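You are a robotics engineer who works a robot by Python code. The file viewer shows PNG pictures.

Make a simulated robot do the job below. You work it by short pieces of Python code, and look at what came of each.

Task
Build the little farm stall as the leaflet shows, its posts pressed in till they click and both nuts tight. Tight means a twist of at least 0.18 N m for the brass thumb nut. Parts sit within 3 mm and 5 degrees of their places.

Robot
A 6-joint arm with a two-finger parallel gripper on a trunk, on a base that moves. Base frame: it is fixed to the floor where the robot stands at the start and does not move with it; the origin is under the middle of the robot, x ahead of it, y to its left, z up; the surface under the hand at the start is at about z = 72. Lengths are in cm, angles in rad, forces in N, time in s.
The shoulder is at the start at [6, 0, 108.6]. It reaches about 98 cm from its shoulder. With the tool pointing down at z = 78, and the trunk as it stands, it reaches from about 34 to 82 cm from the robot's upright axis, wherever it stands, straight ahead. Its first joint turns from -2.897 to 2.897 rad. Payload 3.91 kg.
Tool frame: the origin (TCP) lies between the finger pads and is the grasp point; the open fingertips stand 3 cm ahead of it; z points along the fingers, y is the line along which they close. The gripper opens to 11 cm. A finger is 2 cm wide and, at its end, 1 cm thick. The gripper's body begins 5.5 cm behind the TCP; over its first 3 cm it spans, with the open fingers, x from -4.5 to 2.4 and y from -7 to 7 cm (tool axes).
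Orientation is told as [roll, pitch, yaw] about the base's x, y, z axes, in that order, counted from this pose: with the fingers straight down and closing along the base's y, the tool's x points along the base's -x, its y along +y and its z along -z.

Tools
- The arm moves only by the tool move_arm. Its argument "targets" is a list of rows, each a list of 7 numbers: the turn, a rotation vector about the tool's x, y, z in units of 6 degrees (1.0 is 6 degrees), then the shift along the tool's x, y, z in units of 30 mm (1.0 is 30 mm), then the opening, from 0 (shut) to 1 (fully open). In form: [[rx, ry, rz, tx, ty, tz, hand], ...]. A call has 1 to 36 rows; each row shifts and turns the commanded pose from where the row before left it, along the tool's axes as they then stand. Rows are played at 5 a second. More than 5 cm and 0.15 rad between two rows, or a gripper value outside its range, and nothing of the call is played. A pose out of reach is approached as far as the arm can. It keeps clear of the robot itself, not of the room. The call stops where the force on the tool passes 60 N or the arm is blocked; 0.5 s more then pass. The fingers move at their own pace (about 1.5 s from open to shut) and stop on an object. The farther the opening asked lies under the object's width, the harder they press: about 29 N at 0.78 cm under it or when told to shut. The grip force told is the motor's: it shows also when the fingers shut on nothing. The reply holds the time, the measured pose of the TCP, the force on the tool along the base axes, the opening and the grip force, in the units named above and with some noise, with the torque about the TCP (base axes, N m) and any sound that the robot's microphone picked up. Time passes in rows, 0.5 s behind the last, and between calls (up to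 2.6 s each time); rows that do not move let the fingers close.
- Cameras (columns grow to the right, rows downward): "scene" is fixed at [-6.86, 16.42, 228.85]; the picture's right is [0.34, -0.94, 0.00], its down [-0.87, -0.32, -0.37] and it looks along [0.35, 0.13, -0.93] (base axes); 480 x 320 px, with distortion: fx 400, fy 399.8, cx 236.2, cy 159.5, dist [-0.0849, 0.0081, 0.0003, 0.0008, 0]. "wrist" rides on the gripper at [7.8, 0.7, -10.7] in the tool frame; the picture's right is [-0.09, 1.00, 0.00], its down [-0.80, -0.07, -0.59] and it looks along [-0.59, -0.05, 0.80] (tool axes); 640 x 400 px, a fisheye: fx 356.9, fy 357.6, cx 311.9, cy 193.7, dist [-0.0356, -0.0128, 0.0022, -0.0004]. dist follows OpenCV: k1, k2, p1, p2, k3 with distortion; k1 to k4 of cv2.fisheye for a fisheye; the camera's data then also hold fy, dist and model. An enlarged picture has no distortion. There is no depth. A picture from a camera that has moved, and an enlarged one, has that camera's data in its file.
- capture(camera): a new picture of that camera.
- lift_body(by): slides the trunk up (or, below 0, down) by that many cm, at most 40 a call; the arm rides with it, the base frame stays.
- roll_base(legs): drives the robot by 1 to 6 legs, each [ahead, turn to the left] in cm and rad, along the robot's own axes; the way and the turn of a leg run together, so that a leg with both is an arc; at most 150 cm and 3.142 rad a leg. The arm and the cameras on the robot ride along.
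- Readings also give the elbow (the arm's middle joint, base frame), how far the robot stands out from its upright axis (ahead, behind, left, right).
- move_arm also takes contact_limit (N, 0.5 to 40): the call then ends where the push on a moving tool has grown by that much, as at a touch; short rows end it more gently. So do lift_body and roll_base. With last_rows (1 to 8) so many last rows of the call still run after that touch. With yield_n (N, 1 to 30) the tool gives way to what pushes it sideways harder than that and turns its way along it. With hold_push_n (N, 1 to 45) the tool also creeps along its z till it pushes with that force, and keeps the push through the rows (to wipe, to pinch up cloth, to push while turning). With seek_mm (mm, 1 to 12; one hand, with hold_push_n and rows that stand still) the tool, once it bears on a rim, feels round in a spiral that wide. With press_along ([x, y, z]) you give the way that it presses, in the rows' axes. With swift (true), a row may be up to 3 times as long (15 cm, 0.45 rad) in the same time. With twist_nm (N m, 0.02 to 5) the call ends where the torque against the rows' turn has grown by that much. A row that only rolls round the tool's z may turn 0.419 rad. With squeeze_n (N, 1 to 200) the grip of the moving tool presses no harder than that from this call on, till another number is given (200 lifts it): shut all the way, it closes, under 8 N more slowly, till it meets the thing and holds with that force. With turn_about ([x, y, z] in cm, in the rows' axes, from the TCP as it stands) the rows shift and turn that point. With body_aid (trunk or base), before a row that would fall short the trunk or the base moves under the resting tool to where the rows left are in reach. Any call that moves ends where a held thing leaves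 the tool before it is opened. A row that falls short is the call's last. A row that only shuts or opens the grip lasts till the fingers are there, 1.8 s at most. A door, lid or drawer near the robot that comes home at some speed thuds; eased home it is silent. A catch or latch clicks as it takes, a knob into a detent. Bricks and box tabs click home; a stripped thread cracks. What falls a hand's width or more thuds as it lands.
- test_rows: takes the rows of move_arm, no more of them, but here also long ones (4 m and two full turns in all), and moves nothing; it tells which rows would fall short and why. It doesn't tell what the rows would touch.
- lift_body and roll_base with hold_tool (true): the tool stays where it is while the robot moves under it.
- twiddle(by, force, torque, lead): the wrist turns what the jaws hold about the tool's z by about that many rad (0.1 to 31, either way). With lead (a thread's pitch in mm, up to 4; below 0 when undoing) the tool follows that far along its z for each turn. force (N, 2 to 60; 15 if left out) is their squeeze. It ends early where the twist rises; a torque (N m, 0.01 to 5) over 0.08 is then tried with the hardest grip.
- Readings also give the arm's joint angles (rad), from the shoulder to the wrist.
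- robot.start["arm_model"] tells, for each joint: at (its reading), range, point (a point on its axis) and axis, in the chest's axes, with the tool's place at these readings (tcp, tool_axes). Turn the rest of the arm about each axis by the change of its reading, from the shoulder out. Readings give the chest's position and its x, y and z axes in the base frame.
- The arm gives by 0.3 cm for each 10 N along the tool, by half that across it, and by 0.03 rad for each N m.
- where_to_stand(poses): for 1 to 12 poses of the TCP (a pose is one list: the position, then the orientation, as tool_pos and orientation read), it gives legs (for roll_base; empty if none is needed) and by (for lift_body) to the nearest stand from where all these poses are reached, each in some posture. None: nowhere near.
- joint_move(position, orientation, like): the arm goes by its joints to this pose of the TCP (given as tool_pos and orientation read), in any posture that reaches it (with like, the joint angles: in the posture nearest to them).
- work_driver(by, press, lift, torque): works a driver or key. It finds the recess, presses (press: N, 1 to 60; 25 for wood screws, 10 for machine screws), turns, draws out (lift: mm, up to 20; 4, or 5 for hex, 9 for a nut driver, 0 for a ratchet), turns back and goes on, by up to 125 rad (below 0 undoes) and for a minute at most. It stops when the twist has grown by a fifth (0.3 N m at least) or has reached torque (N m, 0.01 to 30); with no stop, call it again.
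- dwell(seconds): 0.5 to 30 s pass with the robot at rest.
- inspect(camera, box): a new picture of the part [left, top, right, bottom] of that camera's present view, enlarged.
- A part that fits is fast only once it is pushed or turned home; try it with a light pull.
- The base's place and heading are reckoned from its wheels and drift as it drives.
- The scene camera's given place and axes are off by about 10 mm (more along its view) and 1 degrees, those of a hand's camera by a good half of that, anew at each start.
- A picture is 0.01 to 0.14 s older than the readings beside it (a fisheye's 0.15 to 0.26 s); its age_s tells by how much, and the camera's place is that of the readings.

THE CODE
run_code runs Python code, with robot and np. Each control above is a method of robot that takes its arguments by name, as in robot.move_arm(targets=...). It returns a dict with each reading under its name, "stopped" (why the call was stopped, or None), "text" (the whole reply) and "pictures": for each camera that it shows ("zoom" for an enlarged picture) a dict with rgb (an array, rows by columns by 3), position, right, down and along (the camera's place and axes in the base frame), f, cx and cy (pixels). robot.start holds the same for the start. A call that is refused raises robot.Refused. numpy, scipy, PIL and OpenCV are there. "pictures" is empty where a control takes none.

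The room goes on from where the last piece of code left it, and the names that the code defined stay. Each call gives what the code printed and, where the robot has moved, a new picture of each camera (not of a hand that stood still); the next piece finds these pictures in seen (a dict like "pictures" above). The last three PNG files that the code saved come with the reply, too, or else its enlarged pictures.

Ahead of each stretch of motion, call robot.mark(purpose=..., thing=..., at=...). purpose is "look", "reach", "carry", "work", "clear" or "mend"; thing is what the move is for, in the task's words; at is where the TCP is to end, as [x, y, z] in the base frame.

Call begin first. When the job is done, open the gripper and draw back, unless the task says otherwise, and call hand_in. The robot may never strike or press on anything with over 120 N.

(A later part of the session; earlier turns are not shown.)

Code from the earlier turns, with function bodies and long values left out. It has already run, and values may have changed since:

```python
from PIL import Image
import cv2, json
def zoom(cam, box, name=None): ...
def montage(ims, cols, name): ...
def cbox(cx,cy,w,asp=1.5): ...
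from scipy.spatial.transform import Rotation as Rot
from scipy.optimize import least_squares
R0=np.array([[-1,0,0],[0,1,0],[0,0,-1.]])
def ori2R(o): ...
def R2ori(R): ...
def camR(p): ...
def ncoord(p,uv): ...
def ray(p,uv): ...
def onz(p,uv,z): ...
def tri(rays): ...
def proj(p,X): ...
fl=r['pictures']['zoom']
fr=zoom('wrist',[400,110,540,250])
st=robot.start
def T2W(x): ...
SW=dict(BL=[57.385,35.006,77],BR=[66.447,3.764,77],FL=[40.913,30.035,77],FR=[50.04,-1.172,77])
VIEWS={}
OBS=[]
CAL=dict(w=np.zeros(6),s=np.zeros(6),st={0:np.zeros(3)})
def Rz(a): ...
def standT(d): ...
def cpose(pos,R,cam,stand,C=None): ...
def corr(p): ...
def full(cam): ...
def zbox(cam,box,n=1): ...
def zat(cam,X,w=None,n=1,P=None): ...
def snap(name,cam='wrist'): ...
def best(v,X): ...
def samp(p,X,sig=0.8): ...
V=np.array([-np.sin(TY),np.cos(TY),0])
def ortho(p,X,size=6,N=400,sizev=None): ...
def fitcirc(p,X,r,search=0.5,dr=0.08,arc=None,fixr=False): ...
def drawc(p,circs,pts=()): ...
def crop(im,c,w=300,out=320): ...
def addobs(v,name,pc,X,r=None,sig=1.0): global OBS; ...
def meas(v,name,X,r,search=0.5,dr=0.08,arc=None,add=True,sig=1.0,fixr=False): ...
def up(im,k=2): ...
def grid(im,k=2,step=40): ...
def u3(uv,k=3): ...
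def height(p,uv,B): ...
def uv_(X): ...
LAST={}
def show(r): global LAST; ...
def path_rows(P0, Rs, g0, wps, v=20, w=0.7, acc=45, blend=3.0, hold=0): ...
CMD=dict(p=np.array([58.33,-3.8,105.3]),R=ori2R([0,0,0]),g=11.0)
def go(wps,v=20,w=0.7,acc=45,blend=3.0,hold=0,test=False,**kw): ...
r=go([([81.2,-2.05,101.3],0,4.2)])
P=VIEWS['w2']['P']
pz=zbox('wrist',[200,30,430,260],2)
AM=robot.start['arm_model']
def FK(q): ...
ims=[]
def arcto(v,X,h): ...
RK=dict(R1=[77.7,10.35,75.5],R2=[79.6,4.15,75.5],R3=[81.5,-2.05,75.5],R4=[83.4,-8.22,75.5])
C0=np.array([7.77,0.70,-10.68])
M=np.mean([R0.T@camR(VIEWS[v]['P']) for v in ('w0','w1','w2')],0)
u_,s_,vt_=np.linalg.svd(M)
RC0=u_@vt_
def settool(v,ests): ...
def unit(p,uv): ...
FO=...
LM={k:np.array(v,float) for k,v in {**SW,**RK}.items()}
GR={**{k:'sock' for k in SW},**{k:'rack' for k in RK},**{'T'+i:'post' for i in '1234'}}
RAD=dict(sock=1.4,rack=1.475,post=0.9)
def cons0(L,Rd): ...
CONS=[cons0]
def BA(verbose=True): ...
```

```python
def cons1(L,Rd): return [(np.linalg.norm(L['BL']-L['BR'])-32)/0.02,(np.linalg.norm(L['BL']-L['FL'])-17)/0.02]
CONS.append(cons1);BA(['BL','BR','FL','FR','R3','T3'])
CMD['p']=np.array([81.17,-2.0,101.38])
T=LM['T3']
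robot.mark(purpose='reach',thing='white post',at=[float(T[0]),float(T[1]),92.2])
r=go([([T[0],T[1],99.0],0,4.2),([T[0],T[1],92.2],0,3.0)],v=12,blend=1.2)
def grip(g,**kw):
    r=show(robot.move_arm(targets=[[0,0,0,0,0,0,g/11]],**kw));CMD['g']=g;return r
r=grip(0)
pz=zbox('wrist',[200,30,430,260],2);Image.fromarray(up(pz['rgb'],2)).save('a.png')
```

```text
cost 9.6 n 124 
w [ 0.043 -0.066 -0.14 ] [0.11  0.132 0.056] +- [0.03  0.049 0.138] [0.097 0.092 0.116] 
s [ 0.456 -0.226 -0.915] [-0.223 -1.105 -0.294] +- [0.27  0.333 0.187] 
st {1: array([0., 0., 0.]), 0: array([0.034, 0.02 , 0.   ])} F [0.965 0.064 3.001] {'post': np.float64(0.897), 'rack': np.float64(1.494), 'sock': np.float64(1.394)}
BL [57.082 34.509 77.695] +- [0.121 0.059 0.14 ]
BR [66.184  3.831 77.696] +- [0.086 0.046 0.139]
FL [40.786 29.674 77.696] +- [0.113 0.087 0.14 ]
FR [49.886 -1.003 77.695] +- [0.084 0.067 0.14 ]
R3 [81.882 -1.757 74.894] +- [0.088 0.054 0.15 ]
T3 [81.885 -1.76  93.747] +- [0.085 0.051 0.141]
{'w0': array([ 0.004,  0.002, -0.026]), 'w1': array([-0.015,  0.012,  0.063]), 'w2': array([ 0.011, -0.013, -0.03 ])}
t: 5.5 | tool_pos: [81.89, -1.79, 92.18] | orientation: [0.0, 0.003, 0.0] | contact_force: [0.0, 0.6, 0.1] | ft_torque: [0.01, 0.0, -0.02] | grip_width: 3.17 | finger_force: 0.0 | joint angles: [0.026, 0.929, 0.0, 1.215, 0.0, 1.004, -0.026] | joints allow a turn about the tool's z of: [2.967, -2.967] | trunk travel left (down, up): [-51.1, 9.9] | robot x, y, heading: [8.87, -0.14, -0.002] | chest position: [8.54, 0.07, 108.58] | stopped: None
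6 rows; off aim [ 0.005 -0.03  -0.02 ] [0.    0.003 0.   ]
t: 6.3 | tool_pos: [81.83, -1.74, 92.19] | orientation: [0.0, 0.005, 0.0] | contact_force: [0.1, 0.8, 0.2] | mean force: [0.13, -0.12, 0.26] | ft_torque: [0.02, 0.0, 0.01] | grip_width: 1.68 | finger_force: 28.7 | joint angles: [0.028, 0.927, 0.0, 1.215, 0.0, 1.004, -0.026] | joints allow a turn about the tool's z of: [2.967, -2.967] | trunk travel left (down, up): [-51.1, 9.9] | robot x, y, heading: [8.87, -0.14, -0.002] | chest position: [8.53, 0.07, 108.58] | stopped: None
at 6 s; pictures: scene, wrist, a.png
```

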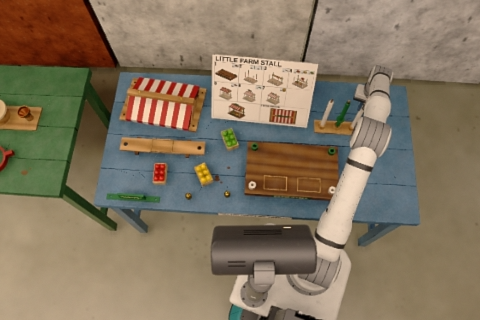

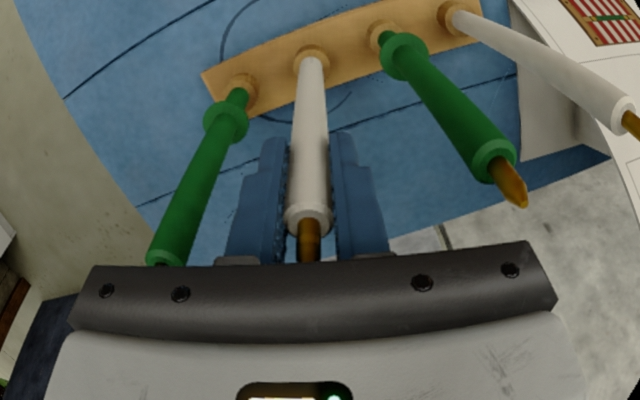

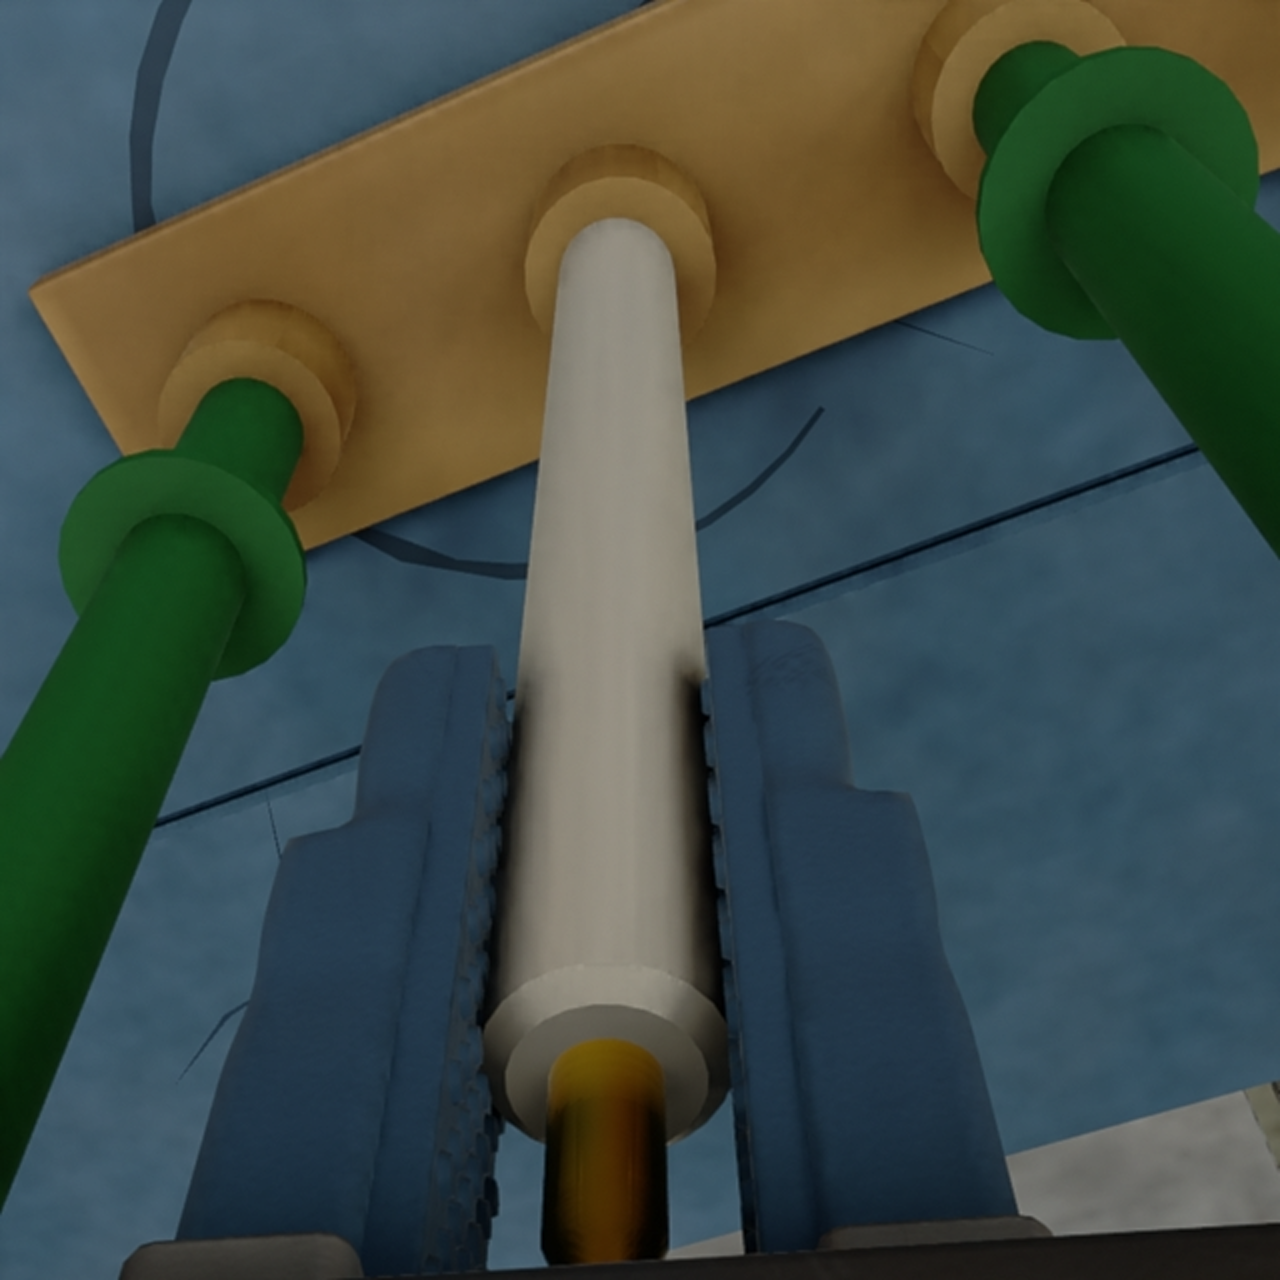

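```python
CHEST=np.array([8.58,0.02,108.57]);HEAD=0.0
def view(name,r=None):
    r=r or LAST;snap(name);VIEWS[name]['r']=r
    fk=Rz(HEAD)@FK(r['joint angles'])[0]+CHEST
    VIEWS[name]['fk']=fk
    ests=[r['tool_pos']]+([fk] if np.linalg.norm(fk-r['tool_pos'])<0.3 else [])
    d=settool(name,ests);print(name,'tool',VIEWS[name]['tool'][0],R2ori(VIEWS[name]['tool'][1]),'dev',d.round(2).tolist())
def m(v,k,h=None,search=0.3,**kw):
    return meas(v,k,LM[k],RAD[GR[k]],search=search,arc=None if h is None else arcto(v,LM[k],h),**kw)
def circ(v,X,r,h=None,search=0.3,dr=0.06,fixr=False,name=''):
    t,mg=best(v,X);pc=corr(t);X2,r2,e,ok=fitcirc(pc,X,r,search,dr,None if h is None else (arcto(v,X,h) if np.isscalar(h) else h),fixr)
    w=np.linalg.norm(proj(pc,X2)-proj(pc,X2+V*r))*4
    IMS.append(crop(drawc(pc,[(X2,r2)]),proj(pc,X2)[0],max(w,80)))
    print(v,name,X2,'r %.3f err %.3f ok %.2f'%(r2,e,ok));return X2,r2
def intool(v,X): t,R=VIEWS[v]['tool'];return (X-t)@R
def fromtool(v,x): t,R=VIEWS[v]['tool'];return t+R@np.array(x,float)
view('w3')
IMS=[m('w3','R3',2.2),m('w3','R4',1.7),m('w3','R1',2.0),m('w3','T2',2.2,dr=.06)]
F3,_=circ('w3',LM['R3'],0.9,1.4,search=0.1,fixr=True,name='foot');H3,_=circ('w3',LM['T3'],0.9,1.3,search=0.1,fixr=True,name='top')
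foot=intool('w3',F3);top=intool('w3',H3);print(foot,top)
BA(['BL','BR','FL','FR','R3','T3'])
montage(IMS,3,'a.png')
S=LM['FR']
robot.mark(purpose='carry',thing='white post',at=[float(S[0]),float(S[1]),95.0])
p=CMD['p']
r=go([([p[0],p[1],99.0],0,0,10),([S[0],S[1],99.0],0,0),([S[0],S[1],97.7],0,0,8)],blend=[3.5,1])
view('w4')
pz=zbox('wrist',[260,10,370,120],2);Image.fromarray(up(pz['rgb'],1)).save('b.png')
```

```text
w3 tool [81.864 -1.838 92.258] [-0.002  0.003  0.   ] dev [[0.01, -0.07, 0.08], [-0.03, 0.1, -0.07], [0.02, -0.03, -0.01]]
w3 R3 [81.908 -1.755 74.894] r 1.500 err 0.004 ok 1.00 margin 170
w3 R4 [83.827 -8.094 74.894] r 1.499 err 0.004 ok 1.00 margin 138
w3 R1 [78.053 10.903 74.894] r 1.500 err 0.004 ok 0.99 margin 152
w3 T2 [80.     4.57  93.746] r 0.899 err 0.003 ok 1.00 margin 202
w3 foot [81.906 -1.809 74.894] r 0.900 err 0.003 ok 1.00
w3 top [81.935 -1.855 93.747] r 0.900 err 0.003 ok 1.00
[-0.097  0.054 17.364] [-0.067 -0.02  -1.49 ]
cost 10.6 n 140 
w [ 0.042 -0.084 -0.142] [0.041 0.136 0.052] +- [0.028 0.045 0.138] [0.068 0.084 0.106] 
s [ 0.395 -0.032 -0.878] [-0.151 -1.079 -0.312] +- [0.258 0.264 0.183] 
st {1: array([0., 0., 0.]), 0: array([0.023, 0.021, 0.   ])} F [0.965 0.064 3.001] {'post': np.float64(0.897), 'rack': np.float64(1.494), 'sock': np.float64(1.394)}
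BL [57.097 34.503 77.711] +- [0.112 0.057 0.138]
BR [66.205  3.832 77.713] +- [0.08  0.042 0.138]
FL [40.798 29.665 77.712] +- [0.105 0.085 0.138]
FR [49.904 -1.005 77.711] +- [0.079 0.066 0.138]
R3 [81.902 -1.755 74.953] +- [0.079 0.042 0.14 ]
T3 [81.901 -1.76  93.751] +- [0.078 0.04  0.135]
{'w0': array([ 0.003,  0.002, -0.02 ]), 'w1': array([-0.024,  0.012,  0.078]), 'w2': array([ 0.017, -0.013, -0.019]), 'w3': array([ 0.004, -0.001, -0.025])}
t: 9.7 | tool_pos: [49.91, -1.05, 97.7] | orientation: [0.0, 0.003, -0.002] | contact_force: [0.8, -0.3, -0.5] | ft_torque: [0.01, 0.02, -0.01] | grip_width: 1.68 | finger_force: 29.2 | joint angles: [0.03, 0.206, 0.0, 2.351, 0.0, 0.588, -0.028] | joints allow a turn about the tool's z of: [2.967, -2.967] | trunk travel left (down, up): [-51.1, 9.9] | robot x, y, heading: [8.87, -0.14, -0.002] | chest position: [8.54, 0.07, 108.58] | stopped: None
15 rows; off aim [ 0.006 -0.045  0.   ] [ 0.     0.003 -0.002]
w4 tool [49.961 -1.093 97.703] [-0.002  0.002 -0.002] dev [[0.07, -0.09, 0.01], [-0.05, 0.04, -0.0], [-0.02, 0.05, -0.01]]
at 10 s; pictures: scene, wrist, a.png, b.png
```

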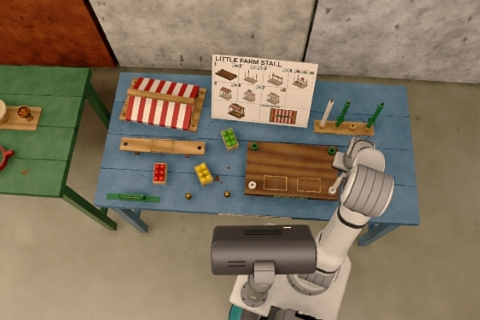

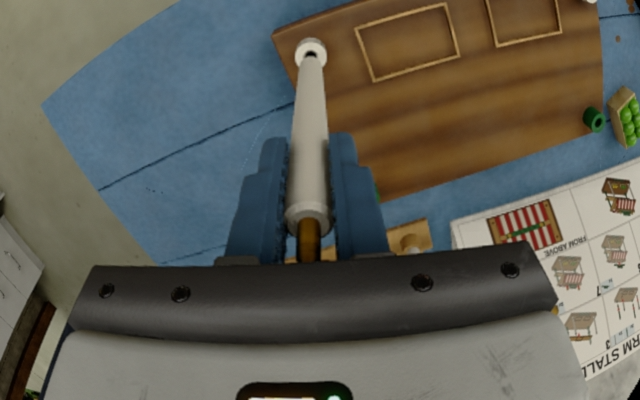

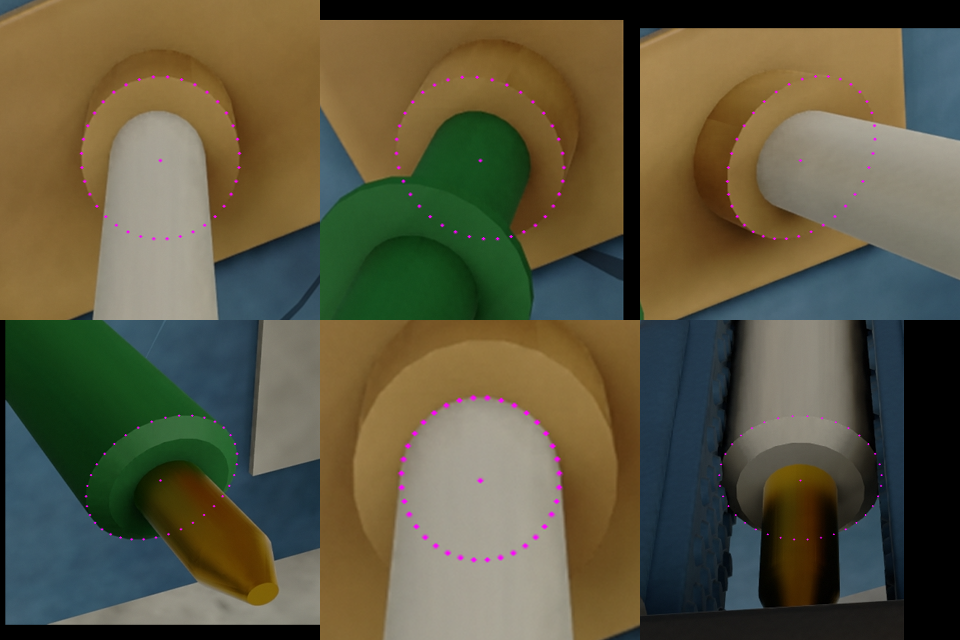

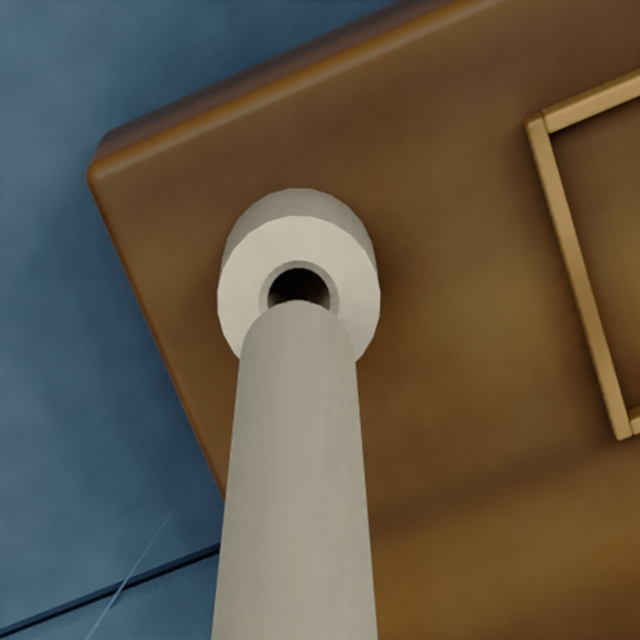

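```python
IMS=[m('w4','FR',2.2),m('w4','BL')]
BA(['BL','BR','FL','FR','R3','T3'])
def align(v,k,foot):
    Sx,_=circ(v,LM[k],RAD['sock'],2.2 if k[0]=='F' else 1.3,fixr=True,name='sock')
    Fx,_=circ(v,fromtool(v,foot),0.9,1.4,search=0.2,fixr=True,name='foot')
    print('foot in tool',intool(v,Fx),'was',foot,'shift needed',Sx-Fx);return Sx-Fx
F3,_=circ('w3',LM['R3'],0.9,1.4,search=0.1,fixr=True,name='foot');foot=intool('w3',F3)
d=align('w4','FR',foot)
montage(IMS,3,'a.png')
ps=zat('scene',LM['FR']+[0,0,2],30,3);Image.fromarray(up(ps['rgb'],2)).save('b.png')
```

```text
w4 FR [49.835 -1.059 77.711] r 1.382 err 0.004 ok 1.00 margin 169
w4 BL [56.769 34.606 77.711] r 1.377 err 0.049 ok 1.00 margin 293
  big w4 BL [-0.021  0.043  0.036] -0.016
cost 40.4 n 148 
w [ 0.054 -0.079 -0.142] [0.058 0.094 0.072] +- [0.026 0.045 0.138] [0.068 0.075 0.092] 
s [ 0.612 -0.042 -0.99 ] [-0.189 -1.151 -0.414] +- [0.233 0.258 0.179] 
st {1: array([0., 0., 0.]), 0: array([-0.037, -0.013,  0.003])} F [0.965 0.064 3.001] {'post': np.float64(0.897), 'rack': np.float64(1.496), 'sock': np.float64(1.391)}
BL [56.993 34.469 77.734] +- [0.099 0.045 0.137]
BR [66.165  3.811 77.736] +- [0.078 0.036 0.137]
FL [40.711 29.595 77.735] +- [0.094 0.063 0.137]
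FR [49.883 -1.065 77.733] +- [0.077 0.048 0.137]
R3 [81.893 -1.754 74.922] +- [0.079 0.042 0.14 ]
T3 [81.892 -1.756 93.749] +- [0.077 0.04  0.135]
{'w0': array([-0.004, -0.001, -0.006]), 'w1': array([-0.067,  0.002,  0.104]), 'w2': array([ 0.006, -0.008, -0.02 ]), 'w3': array([-0.008,  0.003, -0.031]), 'w4': array([ 0.077,  0.006, -0.018])}
w3 foot [81.912 -1.814 74.922] r 0.900 err 0.003 ok 1.00
w4 sock [49.833 -1.064 77.733] r 1.391 err 0.006 ok 1.00
w4 foot [50.013 -1.094 80.367] r 0.900 err 0.003 ok 1.00
foot in tool [-0.09   0.035 17.336] was [-0.103  0.05  17.336] shift needed [-0.18   0.031 -2.634]
at 10 s; pictures: a.png, b.png
```

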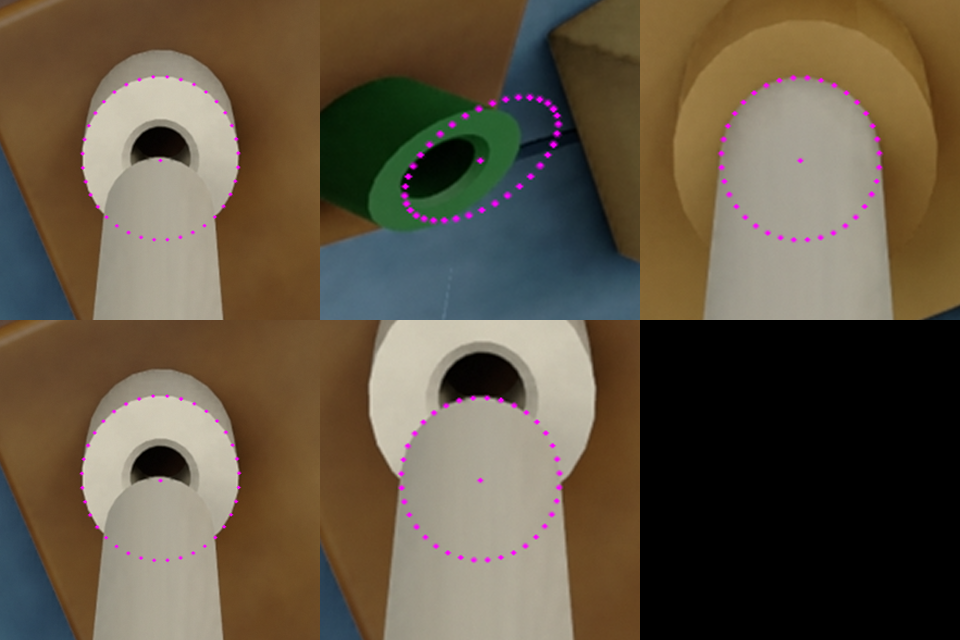

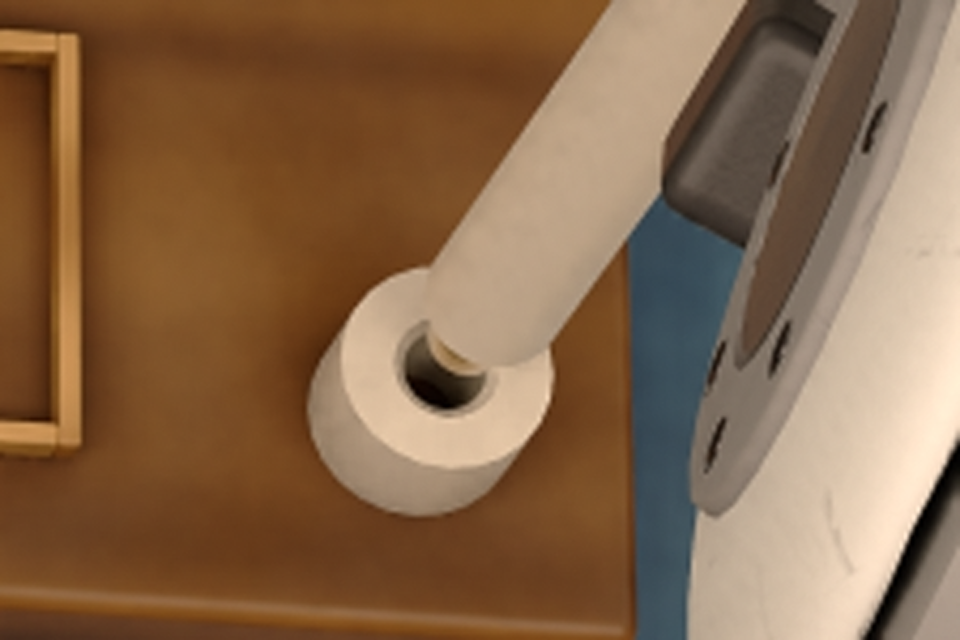

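```python
IMS=[m('w4','BL',search=1.2)]
BA(['BL','BR','FL','FR','R3','T3'])
print({v:VIEWS[v]['N'][3:]*1000 for v in VIEWS if 'N' in VIEWS[v]})
for v in ('w0','w4'):
    for z in (77.0,77.3,77.6):
        X={}
        for o in OBS:
            if o['v']==v and o['n'] in SW:
                pc=corr(VIEWS[v]['P']);dd=camR(pc)@o['d'];t=(z-pc['position'][2])/dd[2];X[o['n']]=(pc['position']+t*dd,o['ar']*t)
        print(v,z,np.linalg.norm(X['BL'][0]-X['FR'][0]),np.hypot(32,17),X['FR'],X['BL'])
montage(IMS,3,'a.png')
```

```text
w4 BL [56.957 33.898 77.734] r 1.376 err 0.008 ok 1.00 margin 291
cost 23.1 n 148 
w [ 0.023 -0.097 -0.144] [-0.006  0.205  0.019] +- [0.026 0.045 0.138] [0.069 0.073 0.087] 
s [ 0.398  0.095 -0.821] [-0.116 -1.073 -0.349] +- [0.233 0.257 0.179] 
st {1: array([0., 0., 0.]), 0: array([ 0.038, -0.005, -0.   ])} F [0.966 0.064 3.001] {'post': np.float64(0.897), 'rack': np.float64(1.494), 'sock': np.float64(1.395)}
BL [57.102 34.489 77.654] +- [0.098 0.046 0.138]
BR [66.232  3.824 77.657] +- [0.077 0.036 0.138]
FL [40.803 29.64  77.655] +- [0.093 0.064 0.138]
FR [49.929 -1.022 77.654] +- [0.076 0.048 0.138]
R3 [81.91  -1.75  74.954] +- [0.078 0.042 0.14 ]
T3 [81.906 -1.758 93.733] +- [0.077 0.04  0.135]
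{'w0': array([ 0.004, -0.001, -0.073]), 'w1': array([-0.012, -0.011,  0.027]), 'w2': array([ 0.017, -0.013, -0.033]), 'w3': array([ 0.005, -0.002, -0.032]), 'w4': array([-0.013,  0.028,  0.29 ])}
{'w0': array([-0.231, -0.01 , -0.02 ]), 'w1': array([-0.018, -0.063, -0.037]), 'w2': array([-0.239,  0.108, -0.065]), 'w3': array([ 0.021,  0.07 , -0.068]), 'w4': array([ 0.497, -0.107,  0.236])}
w0 77.0 36.957633156086764 36.235341863986875 (array([50.081, -0.98 , 77.   ]), np.float64(1.4249549729230948)) (array([57.388, 35.249, 77.   ]), np.float64(1.4207897344501272))
w0 77.3 36.67396691773071 36.235341863986875 (array([50.018, -0.995, 77.3  ]), np.float64(1.4140178110304842)) (array([57.268, 34.955, 77.3  ]), np.float64(1.4098845426115643))
w0 77.6 36.39030067937466 36.235341863986875 (array([49.955, -1.011, 77.6  ]), np.float64(1.4030806491378733)) (array([57.149, 34.661, 77.6  ]), np.float64(1.3989793507730015))
w4 77.0 36.583363394053684 36.235341863986875 (array([50.029, -1.068, 77.   ]), np.float64(1.4143496154106212)) (array([57.285, 34.789, 77.   ]), np.float64(1.4107019159277232))
w4 77.3 36.23447931842078 36.235341863986875 (array([49.953, -1.061, 77.3  ]), np.float64(1.4008614062244071)) (array([57.14 , 34.454, 77.3  ]), np.float64(1.3972484937087042))
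w4 77.6 35.88559524278787 36.235341863986875 (array([49.877, -1.054, 77.6  ]), np.float64(1.387373197038193)) (array([56.995, 34.119, 77.6  ]), np.float64(1.3837950714896852))
at 10 s; pictures: a.png
```

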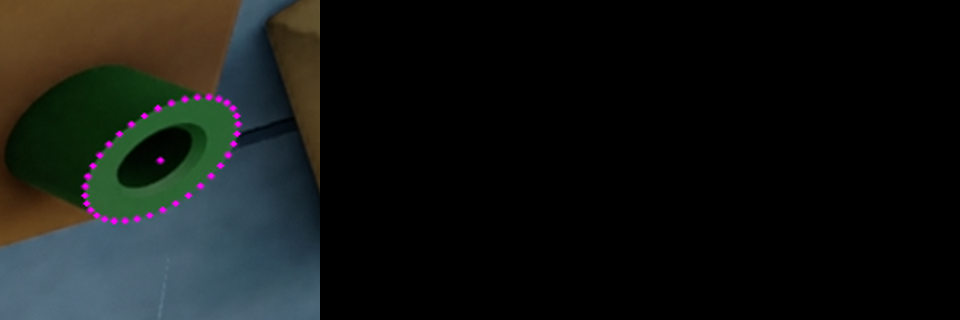

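```python
a=r['pictures'].get('wrist');b=full('wrist');c=VIEWS['w4']['P']
print(a and a['age_s'],b['age_s'],c['age_s'],b['position'],c['pos0'])
g=lambda p:cv2.cvtColor(p['rgb'],cv2.COLOR_RGB2GRAY).astype(np.float32)
for x in (a,c):
    if x: print(cv2.phaseCorrelate(g(x)[80:230,500:640],g(b)[80:230,500:640]))
for i in range(3):
    t=zat('wrist',LM['BL'],60);t['position']=c['position'];print(t['age_s'],fitcirc(corr(t),[57.14,34.45,77.3],1.4,0.6))
    t=zat('wrist',LM['FR'],60);t['position']=c['position'];print(t['age_s'],fitcirc(corr(t),[49.95,-1.06,77.3],1.4,0.3,arc=arcto('w4',LM['FR'],2.2)))
```

```text
None 0.213 0.213 [ 42.29  -0.45 108.41] [ 42.29  -0.45 108.41]
((-0.01156529478831203, 0.002415147122775352), 0.9857880638263844)
0.213 (array([57.161, 34.475, 77.3  ]), np.float64(1.3978252047803346), np.float64(0.003980425919558606), np.float64(1.0))
0.213 (array([49.95 , -1.062, 77.3  ]), np.float64(1.3982148271131378), np.float64(0.003970710591303495), np.float64(1.0))
0.213 (array([57.161, 34.474, 77.3  ]), np.float64(1.3976452977063336), np.float64(0.004018398373031973), np.float64(1.0))
0.213 (array([49.951, -1.062, 77.3  ]), np.float64(1.3982972760011925), np.float64(0.003966792306843492), np.float64(1.0))
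0.213 (array([57.161, 34.475, 77.3  ]), np.float64(1.3977886188963409), np.float64(0.003961156054050674), np.float64(1.0))
0.213 (array([49.951, -1.062, 77.3  ]), np.float64(1.3982617321323814), np.float64(0.003964198823887655), np.float64(1.0))
at 10 s; pictures: 271_zoom.png, 273_zoom.png, 275_zoom.png
```

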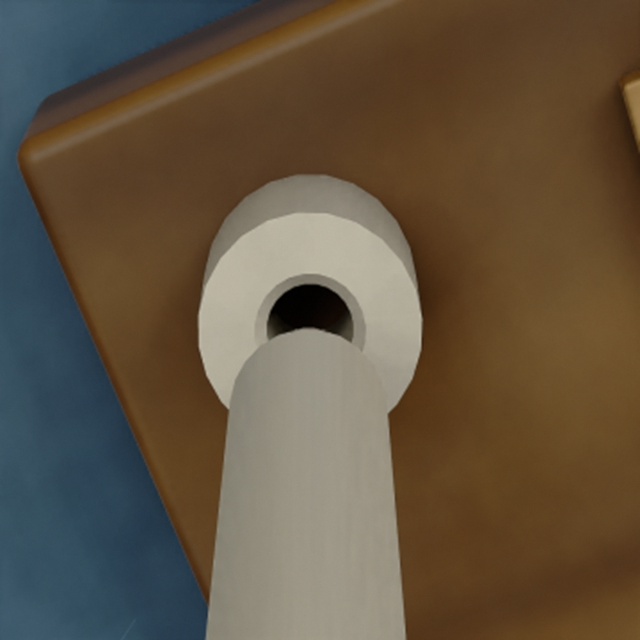

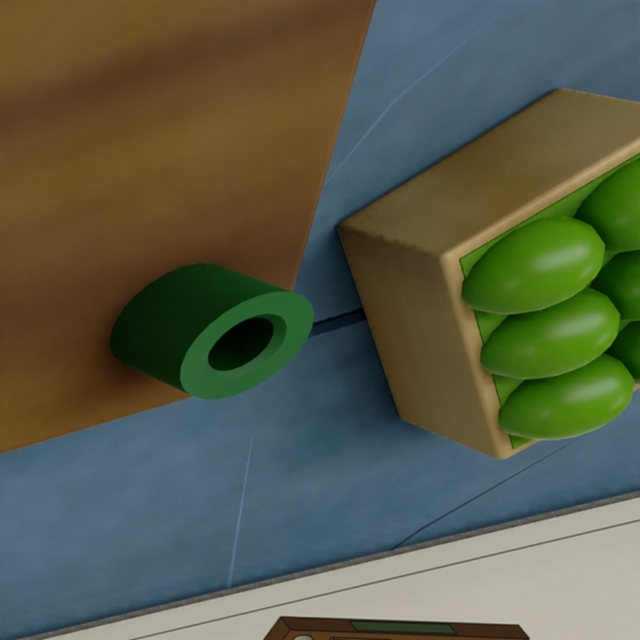

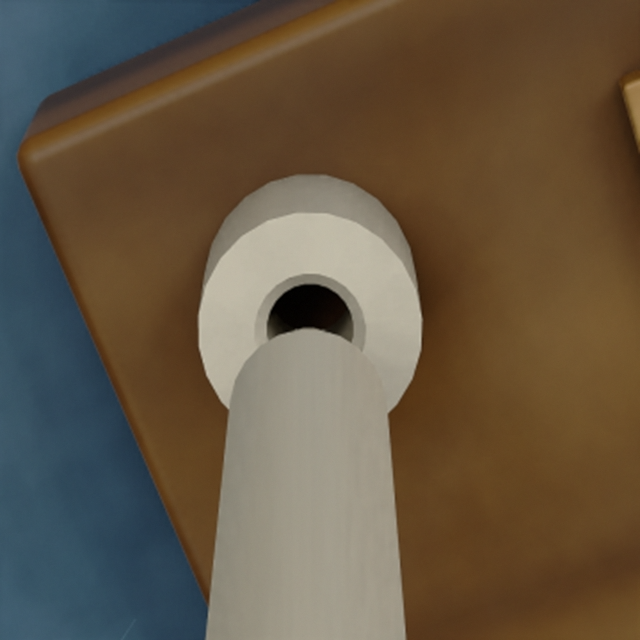

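```python
p=CMD['p']+[-0.1,0.03,0]
robot.mark(purpose='work',thing='white post',at=[float(p[0]),float(p[1]),94.8])
r=go([([p[0],p[1],97.3],0,0),([p[0],p[1],94.5],0,0)],v=1.8,blend=0.1,contact_limit=6)
ps=zat('scene',LM['FR']+[0,0,2],30,3);Image.fromarray(up(ps['rgb'],2)).save('b.png')
```

```text
t: 12.2 | tool_pos: [49.65, -0.96, 95.03] | orientation: [0.0, 0.005, 0.0] | contact_force: [-0.6, -0.7, -0.2] | ft_torque: [-0.02, 0.07, 0.0] | grip_width: 1.68 | finger_force: 29.0 | joint angles: [0.028, 0.269, 0.0, 2.372, -0.002, 0.506, -0.026] | joints allow a turn about the tool's z of: [2.967, -2.967] | trunk travel left (down, up): [-51.1, 9.9] | robot x, y, heading: [8.87, -0.14, -0.002] | chest position: [8.52, 0.05, 108.57] | heard: snap | stopped in row 10: the force on the tool changed by as much as was asked; the commanded pose now lies on the row's line, as far along as the tool got | stopped: stopped in row 10: the force on the tool changed by as much as was asked; the commanded pose now lies on the row's line, as far along as the tool got
10 rows; off aim [-0.154  0.015  0.53 ] [0.    0.005 0.   ]
at 12 s; pictures: scene, wrist, b.png
```

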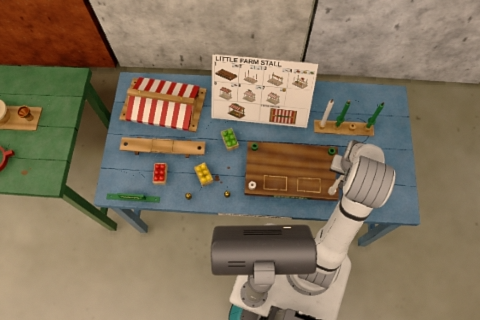

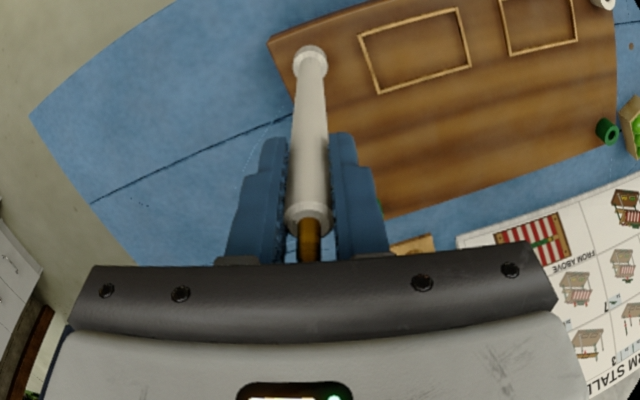

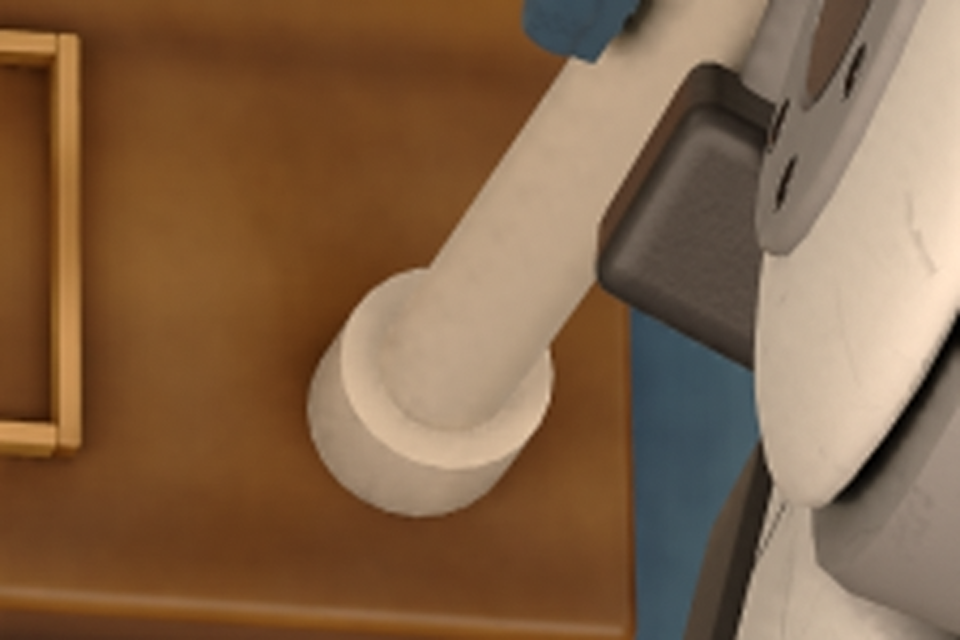

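```python
view('w5')
IMS=[m('w5','FR',2.2),m('w5','BL',search=1.0)]
d=align('w5','FR',foot)
BA(['BL','BR','FL','FR','R1','T1'])
montage(IMS,4,'a.png')
def rel(d,n=2,hold=2,**kw):
    d=np.array(d,float);g=CMD['g']/11
    rows=[[0,0,0]+[float(x) for x in CMD['R'].T@d/3/n]+[g]]*n+[[0,0,0,0,0,0,g]]*hold
    r=show(robot.move_arm(targets=rows,**kw));CMD['p']=np.array(r['tool_pos']) if r['stopped'] else CMD['p']+d;return r
r=rel([0,0,0.2],2,2,contact_limit=4)
```

```text
w5 tool [49.749 -1.007 94.999] [-0.001  0.003 -0.002] dev [[0.05, -0.07, -0.03], [-0.1, 0.05, 0.03], [0.05, 0.02, -0.0]]
w5 FR [49.823 -1.026 77.654] r 1.401 err 0.004 ok 1.00 margin 175
w5 BL [57.056 34.546 77.654] r 1.402 err 0.006 ok 1.00 margin 240
w5 sock [49.818 -1.026 77.654] r 1.395 err 0.004 ok 1.00
w5 foot [49.813 -1.023 77.663] r 0.900 err 0.006 ok 1.00
foot in tool [-0.108  0.008 17.336] was [-0.103  0.05  17.336] shift needed [ 0.004 -0.003 -0.009]
cost 26.2 n 156 
w [ 0.021 -0.095 -0.143] [ 0.005  0.216 -0.002] +- [0.025 0.045 0.138] [0.067 0.067 0.078] 
s [ 0.389  0.122 -0.861] [-0.114 -1.074 -0.355] +- [0.223 0.253 0.177] 
st {1: array([0., 0., 0.]), 0: array([ 0.02 , -0.008, -0.001])} F [0.966 0.064 3.   ] {'post': np.float64(0.897), 'rack': np.float64(1.494), 'sock': np.float64(1.396)}
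BL [57.07  34.489 77.671] +- [0.093 0.04  0.136]
BR [66.202  3.824 77.674] +- [0.076 0.033 0.136]
FL [40.769 29.639 77.672] +- [0.089 0.053 0.136]
FR [49.896 -1.024 77.671] +- [0.075 0.04  0.136]
R1 [78.041 10.86  74.949] +- [0.079 0.042 0.14 ]
T1 [78.034 10.867 93.73 ] +- [0.078 0.041 0.134]
{'w0': array([ 0.002, -0.001, -0.052]), 'w1': array([-0.027, -0.014,  0.041]), 'w2': array([ 0.006, -0.013, -0.032]), 'w3': array([-0.007, -0.001, -0.034]), 'w4': array([-0.037,  0.026,  0.311]), 'w5': array([ 0.074,  0.005, -0.025])}
t: 13.3 | tool_pos: [49.65, -0.97, 95.03] | orientation: [0.0, 0.003, 0.0] | contact_force: [-0.4, 0.4, 0.4] | ft_torque: [0.0, 0.02, 0.0] | grip_width: 1.68 | finger_force: 29.2 | joint angles: [0.028, 0.269, 0.0, 2.372, 0.0, 0.506, -0.028] | joints allow a turn about the tool's z of: [2.967, -2.967] | trunk travel left (down, up): [-51.1, 9.9] | robot x, y, heading: [8.87, -0.14, -0.002] | chest position: [8.51, 0.07, 108.58] | stopped in row 3: the force on the tool changed by as much as was asked; the commanded pose now lies on the row's line, as far along as the tool got | stopped: stopped in row 3: the force on the tool changed by as much as was asked; the commanded pose now lies on the row's line, as far along as the tool got
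at 13 s; pictures: scene, wrist, a.png
```

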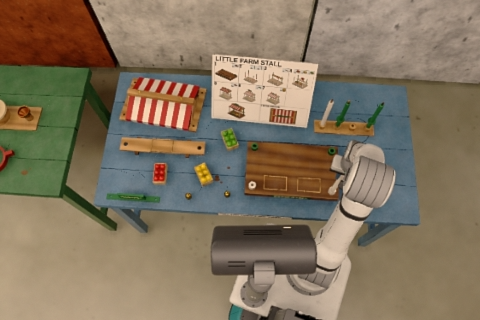

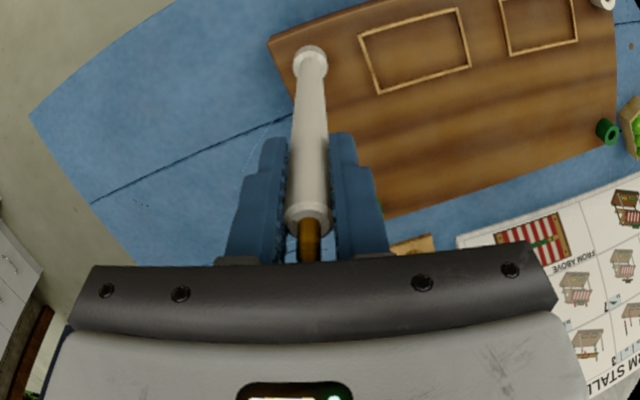

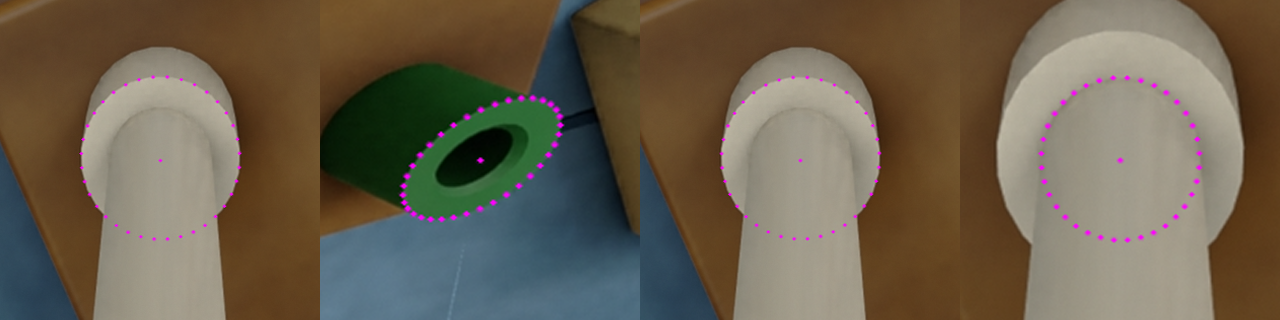

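```python
OBS=[o for o in OBS if o['v']!='w4']
def fl3(x): return [round(float(a),2) for a in x]
def release_and_fetch(k,thing):
    p=CMD['p'].copy();T=LM[k]
    robot.mark(purpose='clear',thing='post',at=fl3([p[0],p[1],103.5]))
    grip(3.6)
    robot.mark(purpose='reach',thing=thing,at=fl3([T[0],T[1],92.2]))
    r=go([([p[0],p[1],104.8],0,3.8,16),([T[0],T[1],103.5],0,3.8),([T[0],T[1],92.2],0,3.4,12)],blend=3)
    if r['stopped']: return r
    return grip(0)
r=release_and_fetch('T1','white post')
view('w6')
IMS=[m('w6','R1',2.2),m('w6','R3'),m('w6','T4',2.0,dr=.06,search=.5)]
F3,_=circ('w6',LM['R1'],0.9,1.4,search=0.15,fixr=True,name='foot');H3,_=circ('w6',LM['T1'],0.9,1.3,search=0.15,fixr=True,name='top')
foot=intool('w6',F3);top=intool('w6',H3);print(foot,top)
montage(IMS,5,'a.png')
```

```text
t: 14.0 | tool_pos: [49.67, -0.97, 95.01] | orientation: [0.0, 0.003, 0.0] | contact_force: [-0.4, 0.3, 0.7] | mean force: [0.19, -0.11, 0.06] | ft_torque: [-0.01, 0.0, -0.01] | grip_width: 3.56 | finger_force: 0.0 | joint angles: [0.028, 0.269, 0.0, 2.372, 0.0, 0.506, -0.028] | joints allow a turn about the tool's z of: [2.967, -2.967] | trunk travel left (down, up): [-51.1, 9.9] | robot x, y, heading: [8.87, -0.14, -0.002] | chest position: [8.52, 0.07, 108.58] | stopped: None
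t: 18.1 | tool_pos: [78.09, 10.79, 92.08] | orientation: [0.0, 0.005, 0.0] | contact_force: [-0.3, 0.1, 1.0] | ft_torque: [0.01, 0.0, 0.0] | grip_width: 3.56 | finger_force: 0.0 | joint angles: [-0.169, 0.86, 0.0, 1.358, 0.002, 0.929, 0.168] | joints allow a turn about the tool's z of: [2.793, -3.142] | trunk travel left (down, up): [-51.1, 9.9] | robot x, y, heading: [8.87, -0.14, -0.002] | chest position: [8.53, 0.07, 108.58] | stopped: None
18 rows; off aim [ 0.056 -0.077 -0.12 ] [0.    0.005 0.   ]
t: 18.8 | tool_pos: [78.12, 10.8, 92.04] | orientation: [0.0, 0.005, 0.0] | contact_force: [0.5, 0.4, 0.7] | mean force: [0.1, 0.22, 0.02] | ft_torque: [-0.03, 0.05, 0.01] | grip_width: 1.67 | finger_force: 28.7 | joint angles: [-0.169, 0.86, 0.0, 1.356, 0.002, 0.929, 0.168] | joints allow a turn about the tool's z of: [2.793, -3.142] | trunk travel left (down, up): [-51.1, 9.9] | robot x, y, heading: [8.87, -0.14, -0.002] | chest position: [8.54, 0.07, 108.58] | stopped: None
w6 tool [78.139 10.86  92.047] [ 0.     0.002 -0.002] dev [[-0.03, 0.01, -0.03], [-0.02, -0.06, -0.01], [0.05, 0.05, 0.04]]
w6 R1 [78.048 10.906 74.949] r 1.497 err 0.004 ok 1.00 margin 177
w6 R3 [81.872 -1.726 74.948] r 1.493 err 0.004 ok 1.00 margin 175
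w6 T4 [83.781 -8.106 93.729] r 0.903 err 0.006 ok 1.00 margin 44
w6 foot [78.046 10.905 74.949] r 0.900 err 0.003 ok 1.00
w6 top [78.039 10.838 93.73 ] r 0.900 err 0.003 ok 1.00
[ 0.056  0.038 17.098] [ 0.104 -0.021 -1.683]
at 19 s; pictures: scene, wrist, a.png
```

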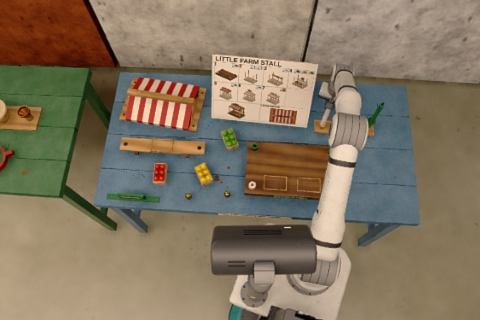

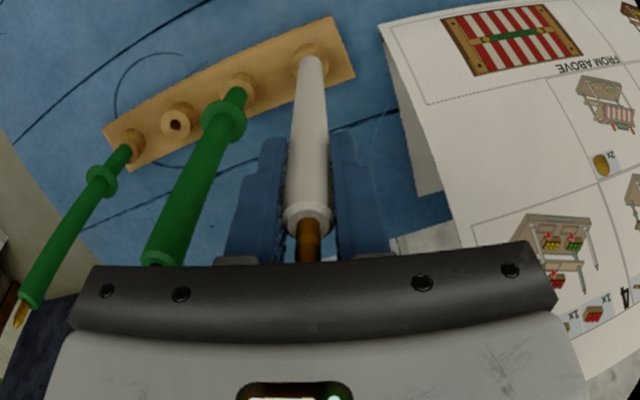

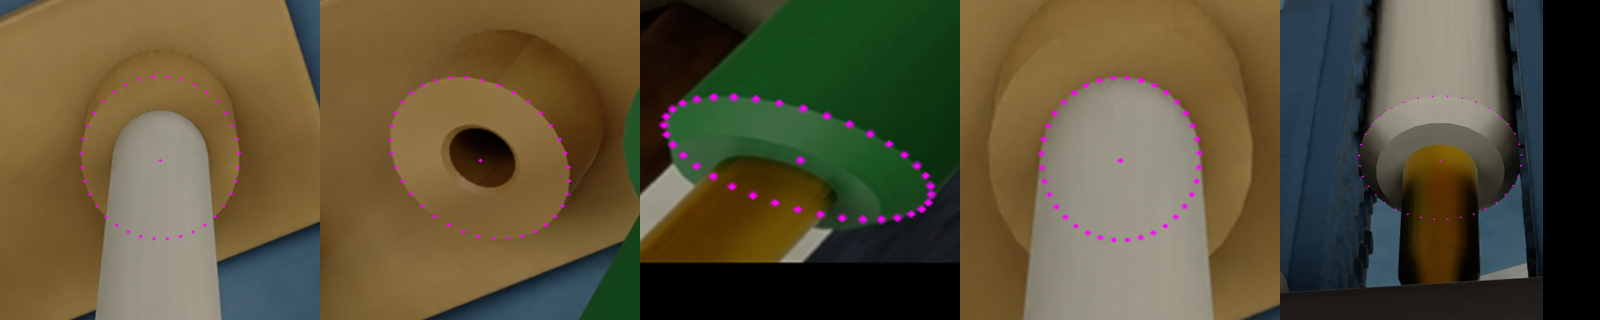

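```python
def carry_post(k,thing,vn):
    S=LM[k];p=CMD['p'].copy();t=S-R0@foot
    robot.mark(purpose='carry',thing=thing,at=fl3(t))
    r=go([([p[0],p[1],99.2],0,0,10),([t[0],t[1],99.2],0,0),([t[0],t[1],t[2]+2.7],0,0,8)],blend=[3.5,1],hold=1)
    view(vn);IMS.clear();IMS.append(m(vn,k,2.2 if k[0]=='F' else 1.3));d=align(vn,k,foot);montage(IMS,3,'a.png');return d
def press_post(d,thing):
    p=CMD['p'].copy();e=p+d
    robot.mark(purpose='work',thing=thing,at=fl3(e))
    r=go([([e[0],e[1],p[2]-0.4],0,0),([e[0],e[1],e[2]-0.7],0,0)],v=2.2,blend=0.1,contact_limit=12)
    if 'snap' in r['text']: r=rel([0,0,0.25],2,2,contact_limit=4)
    return r
d=carry_post('FL','white post','w7')
```

```text
t: 22.7 | tool_pos: [41.21, 29.56, 97.35] | orientation: [0.0, 0.005, -0.002] | contact_force: [0.6, -0.6, -0.6] | ft_torque: [-0.02, -0.01, -0.03] | grip_width: 1.67 | finger_force: 29.1 | joint angles: [-0.84, 0.293, 0.0, 2.229, 0.007, 0.623, 0.834] | joints allow a turn about the tool's z of: [2.094, -3.84] | trunk travel left (down, up): [-51.1, 9.9] | robot x, y, heading: [8.87, -0.14, -0.002] | chest position: [8.52, 0.07, 108.58] | stopped: None
18 rows; off aim [ 0.385 -0.042 -0.12 ] [ 0.     0.005 -0.002]
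w7 tool [41.069 29.561 97.366] [ 0.001  0.003 -0.002] dev [[-0.06, -0.05, 0.02], [0.14, -0.0, -0.02], [-0.08, 0.05, -0.01]]
w7 FL [40.807 29.623 77.672] r 1.401 err 0.004 ok 1.00 margin 174
w7 sock [40.802 29.622 77.672] r 1.396 err 0.003 ok 1.00
w7 foot [40.965 29.601 80.268] r 0.900 err 0.004 ok 1.00
foot in tool [ 0.059  0.03  17.098] was [ 0.056  0.038 17.098] shift needed [-0.163  0.022 -2.597]
at 23 s; pictures: scene, wrist, a.png
```

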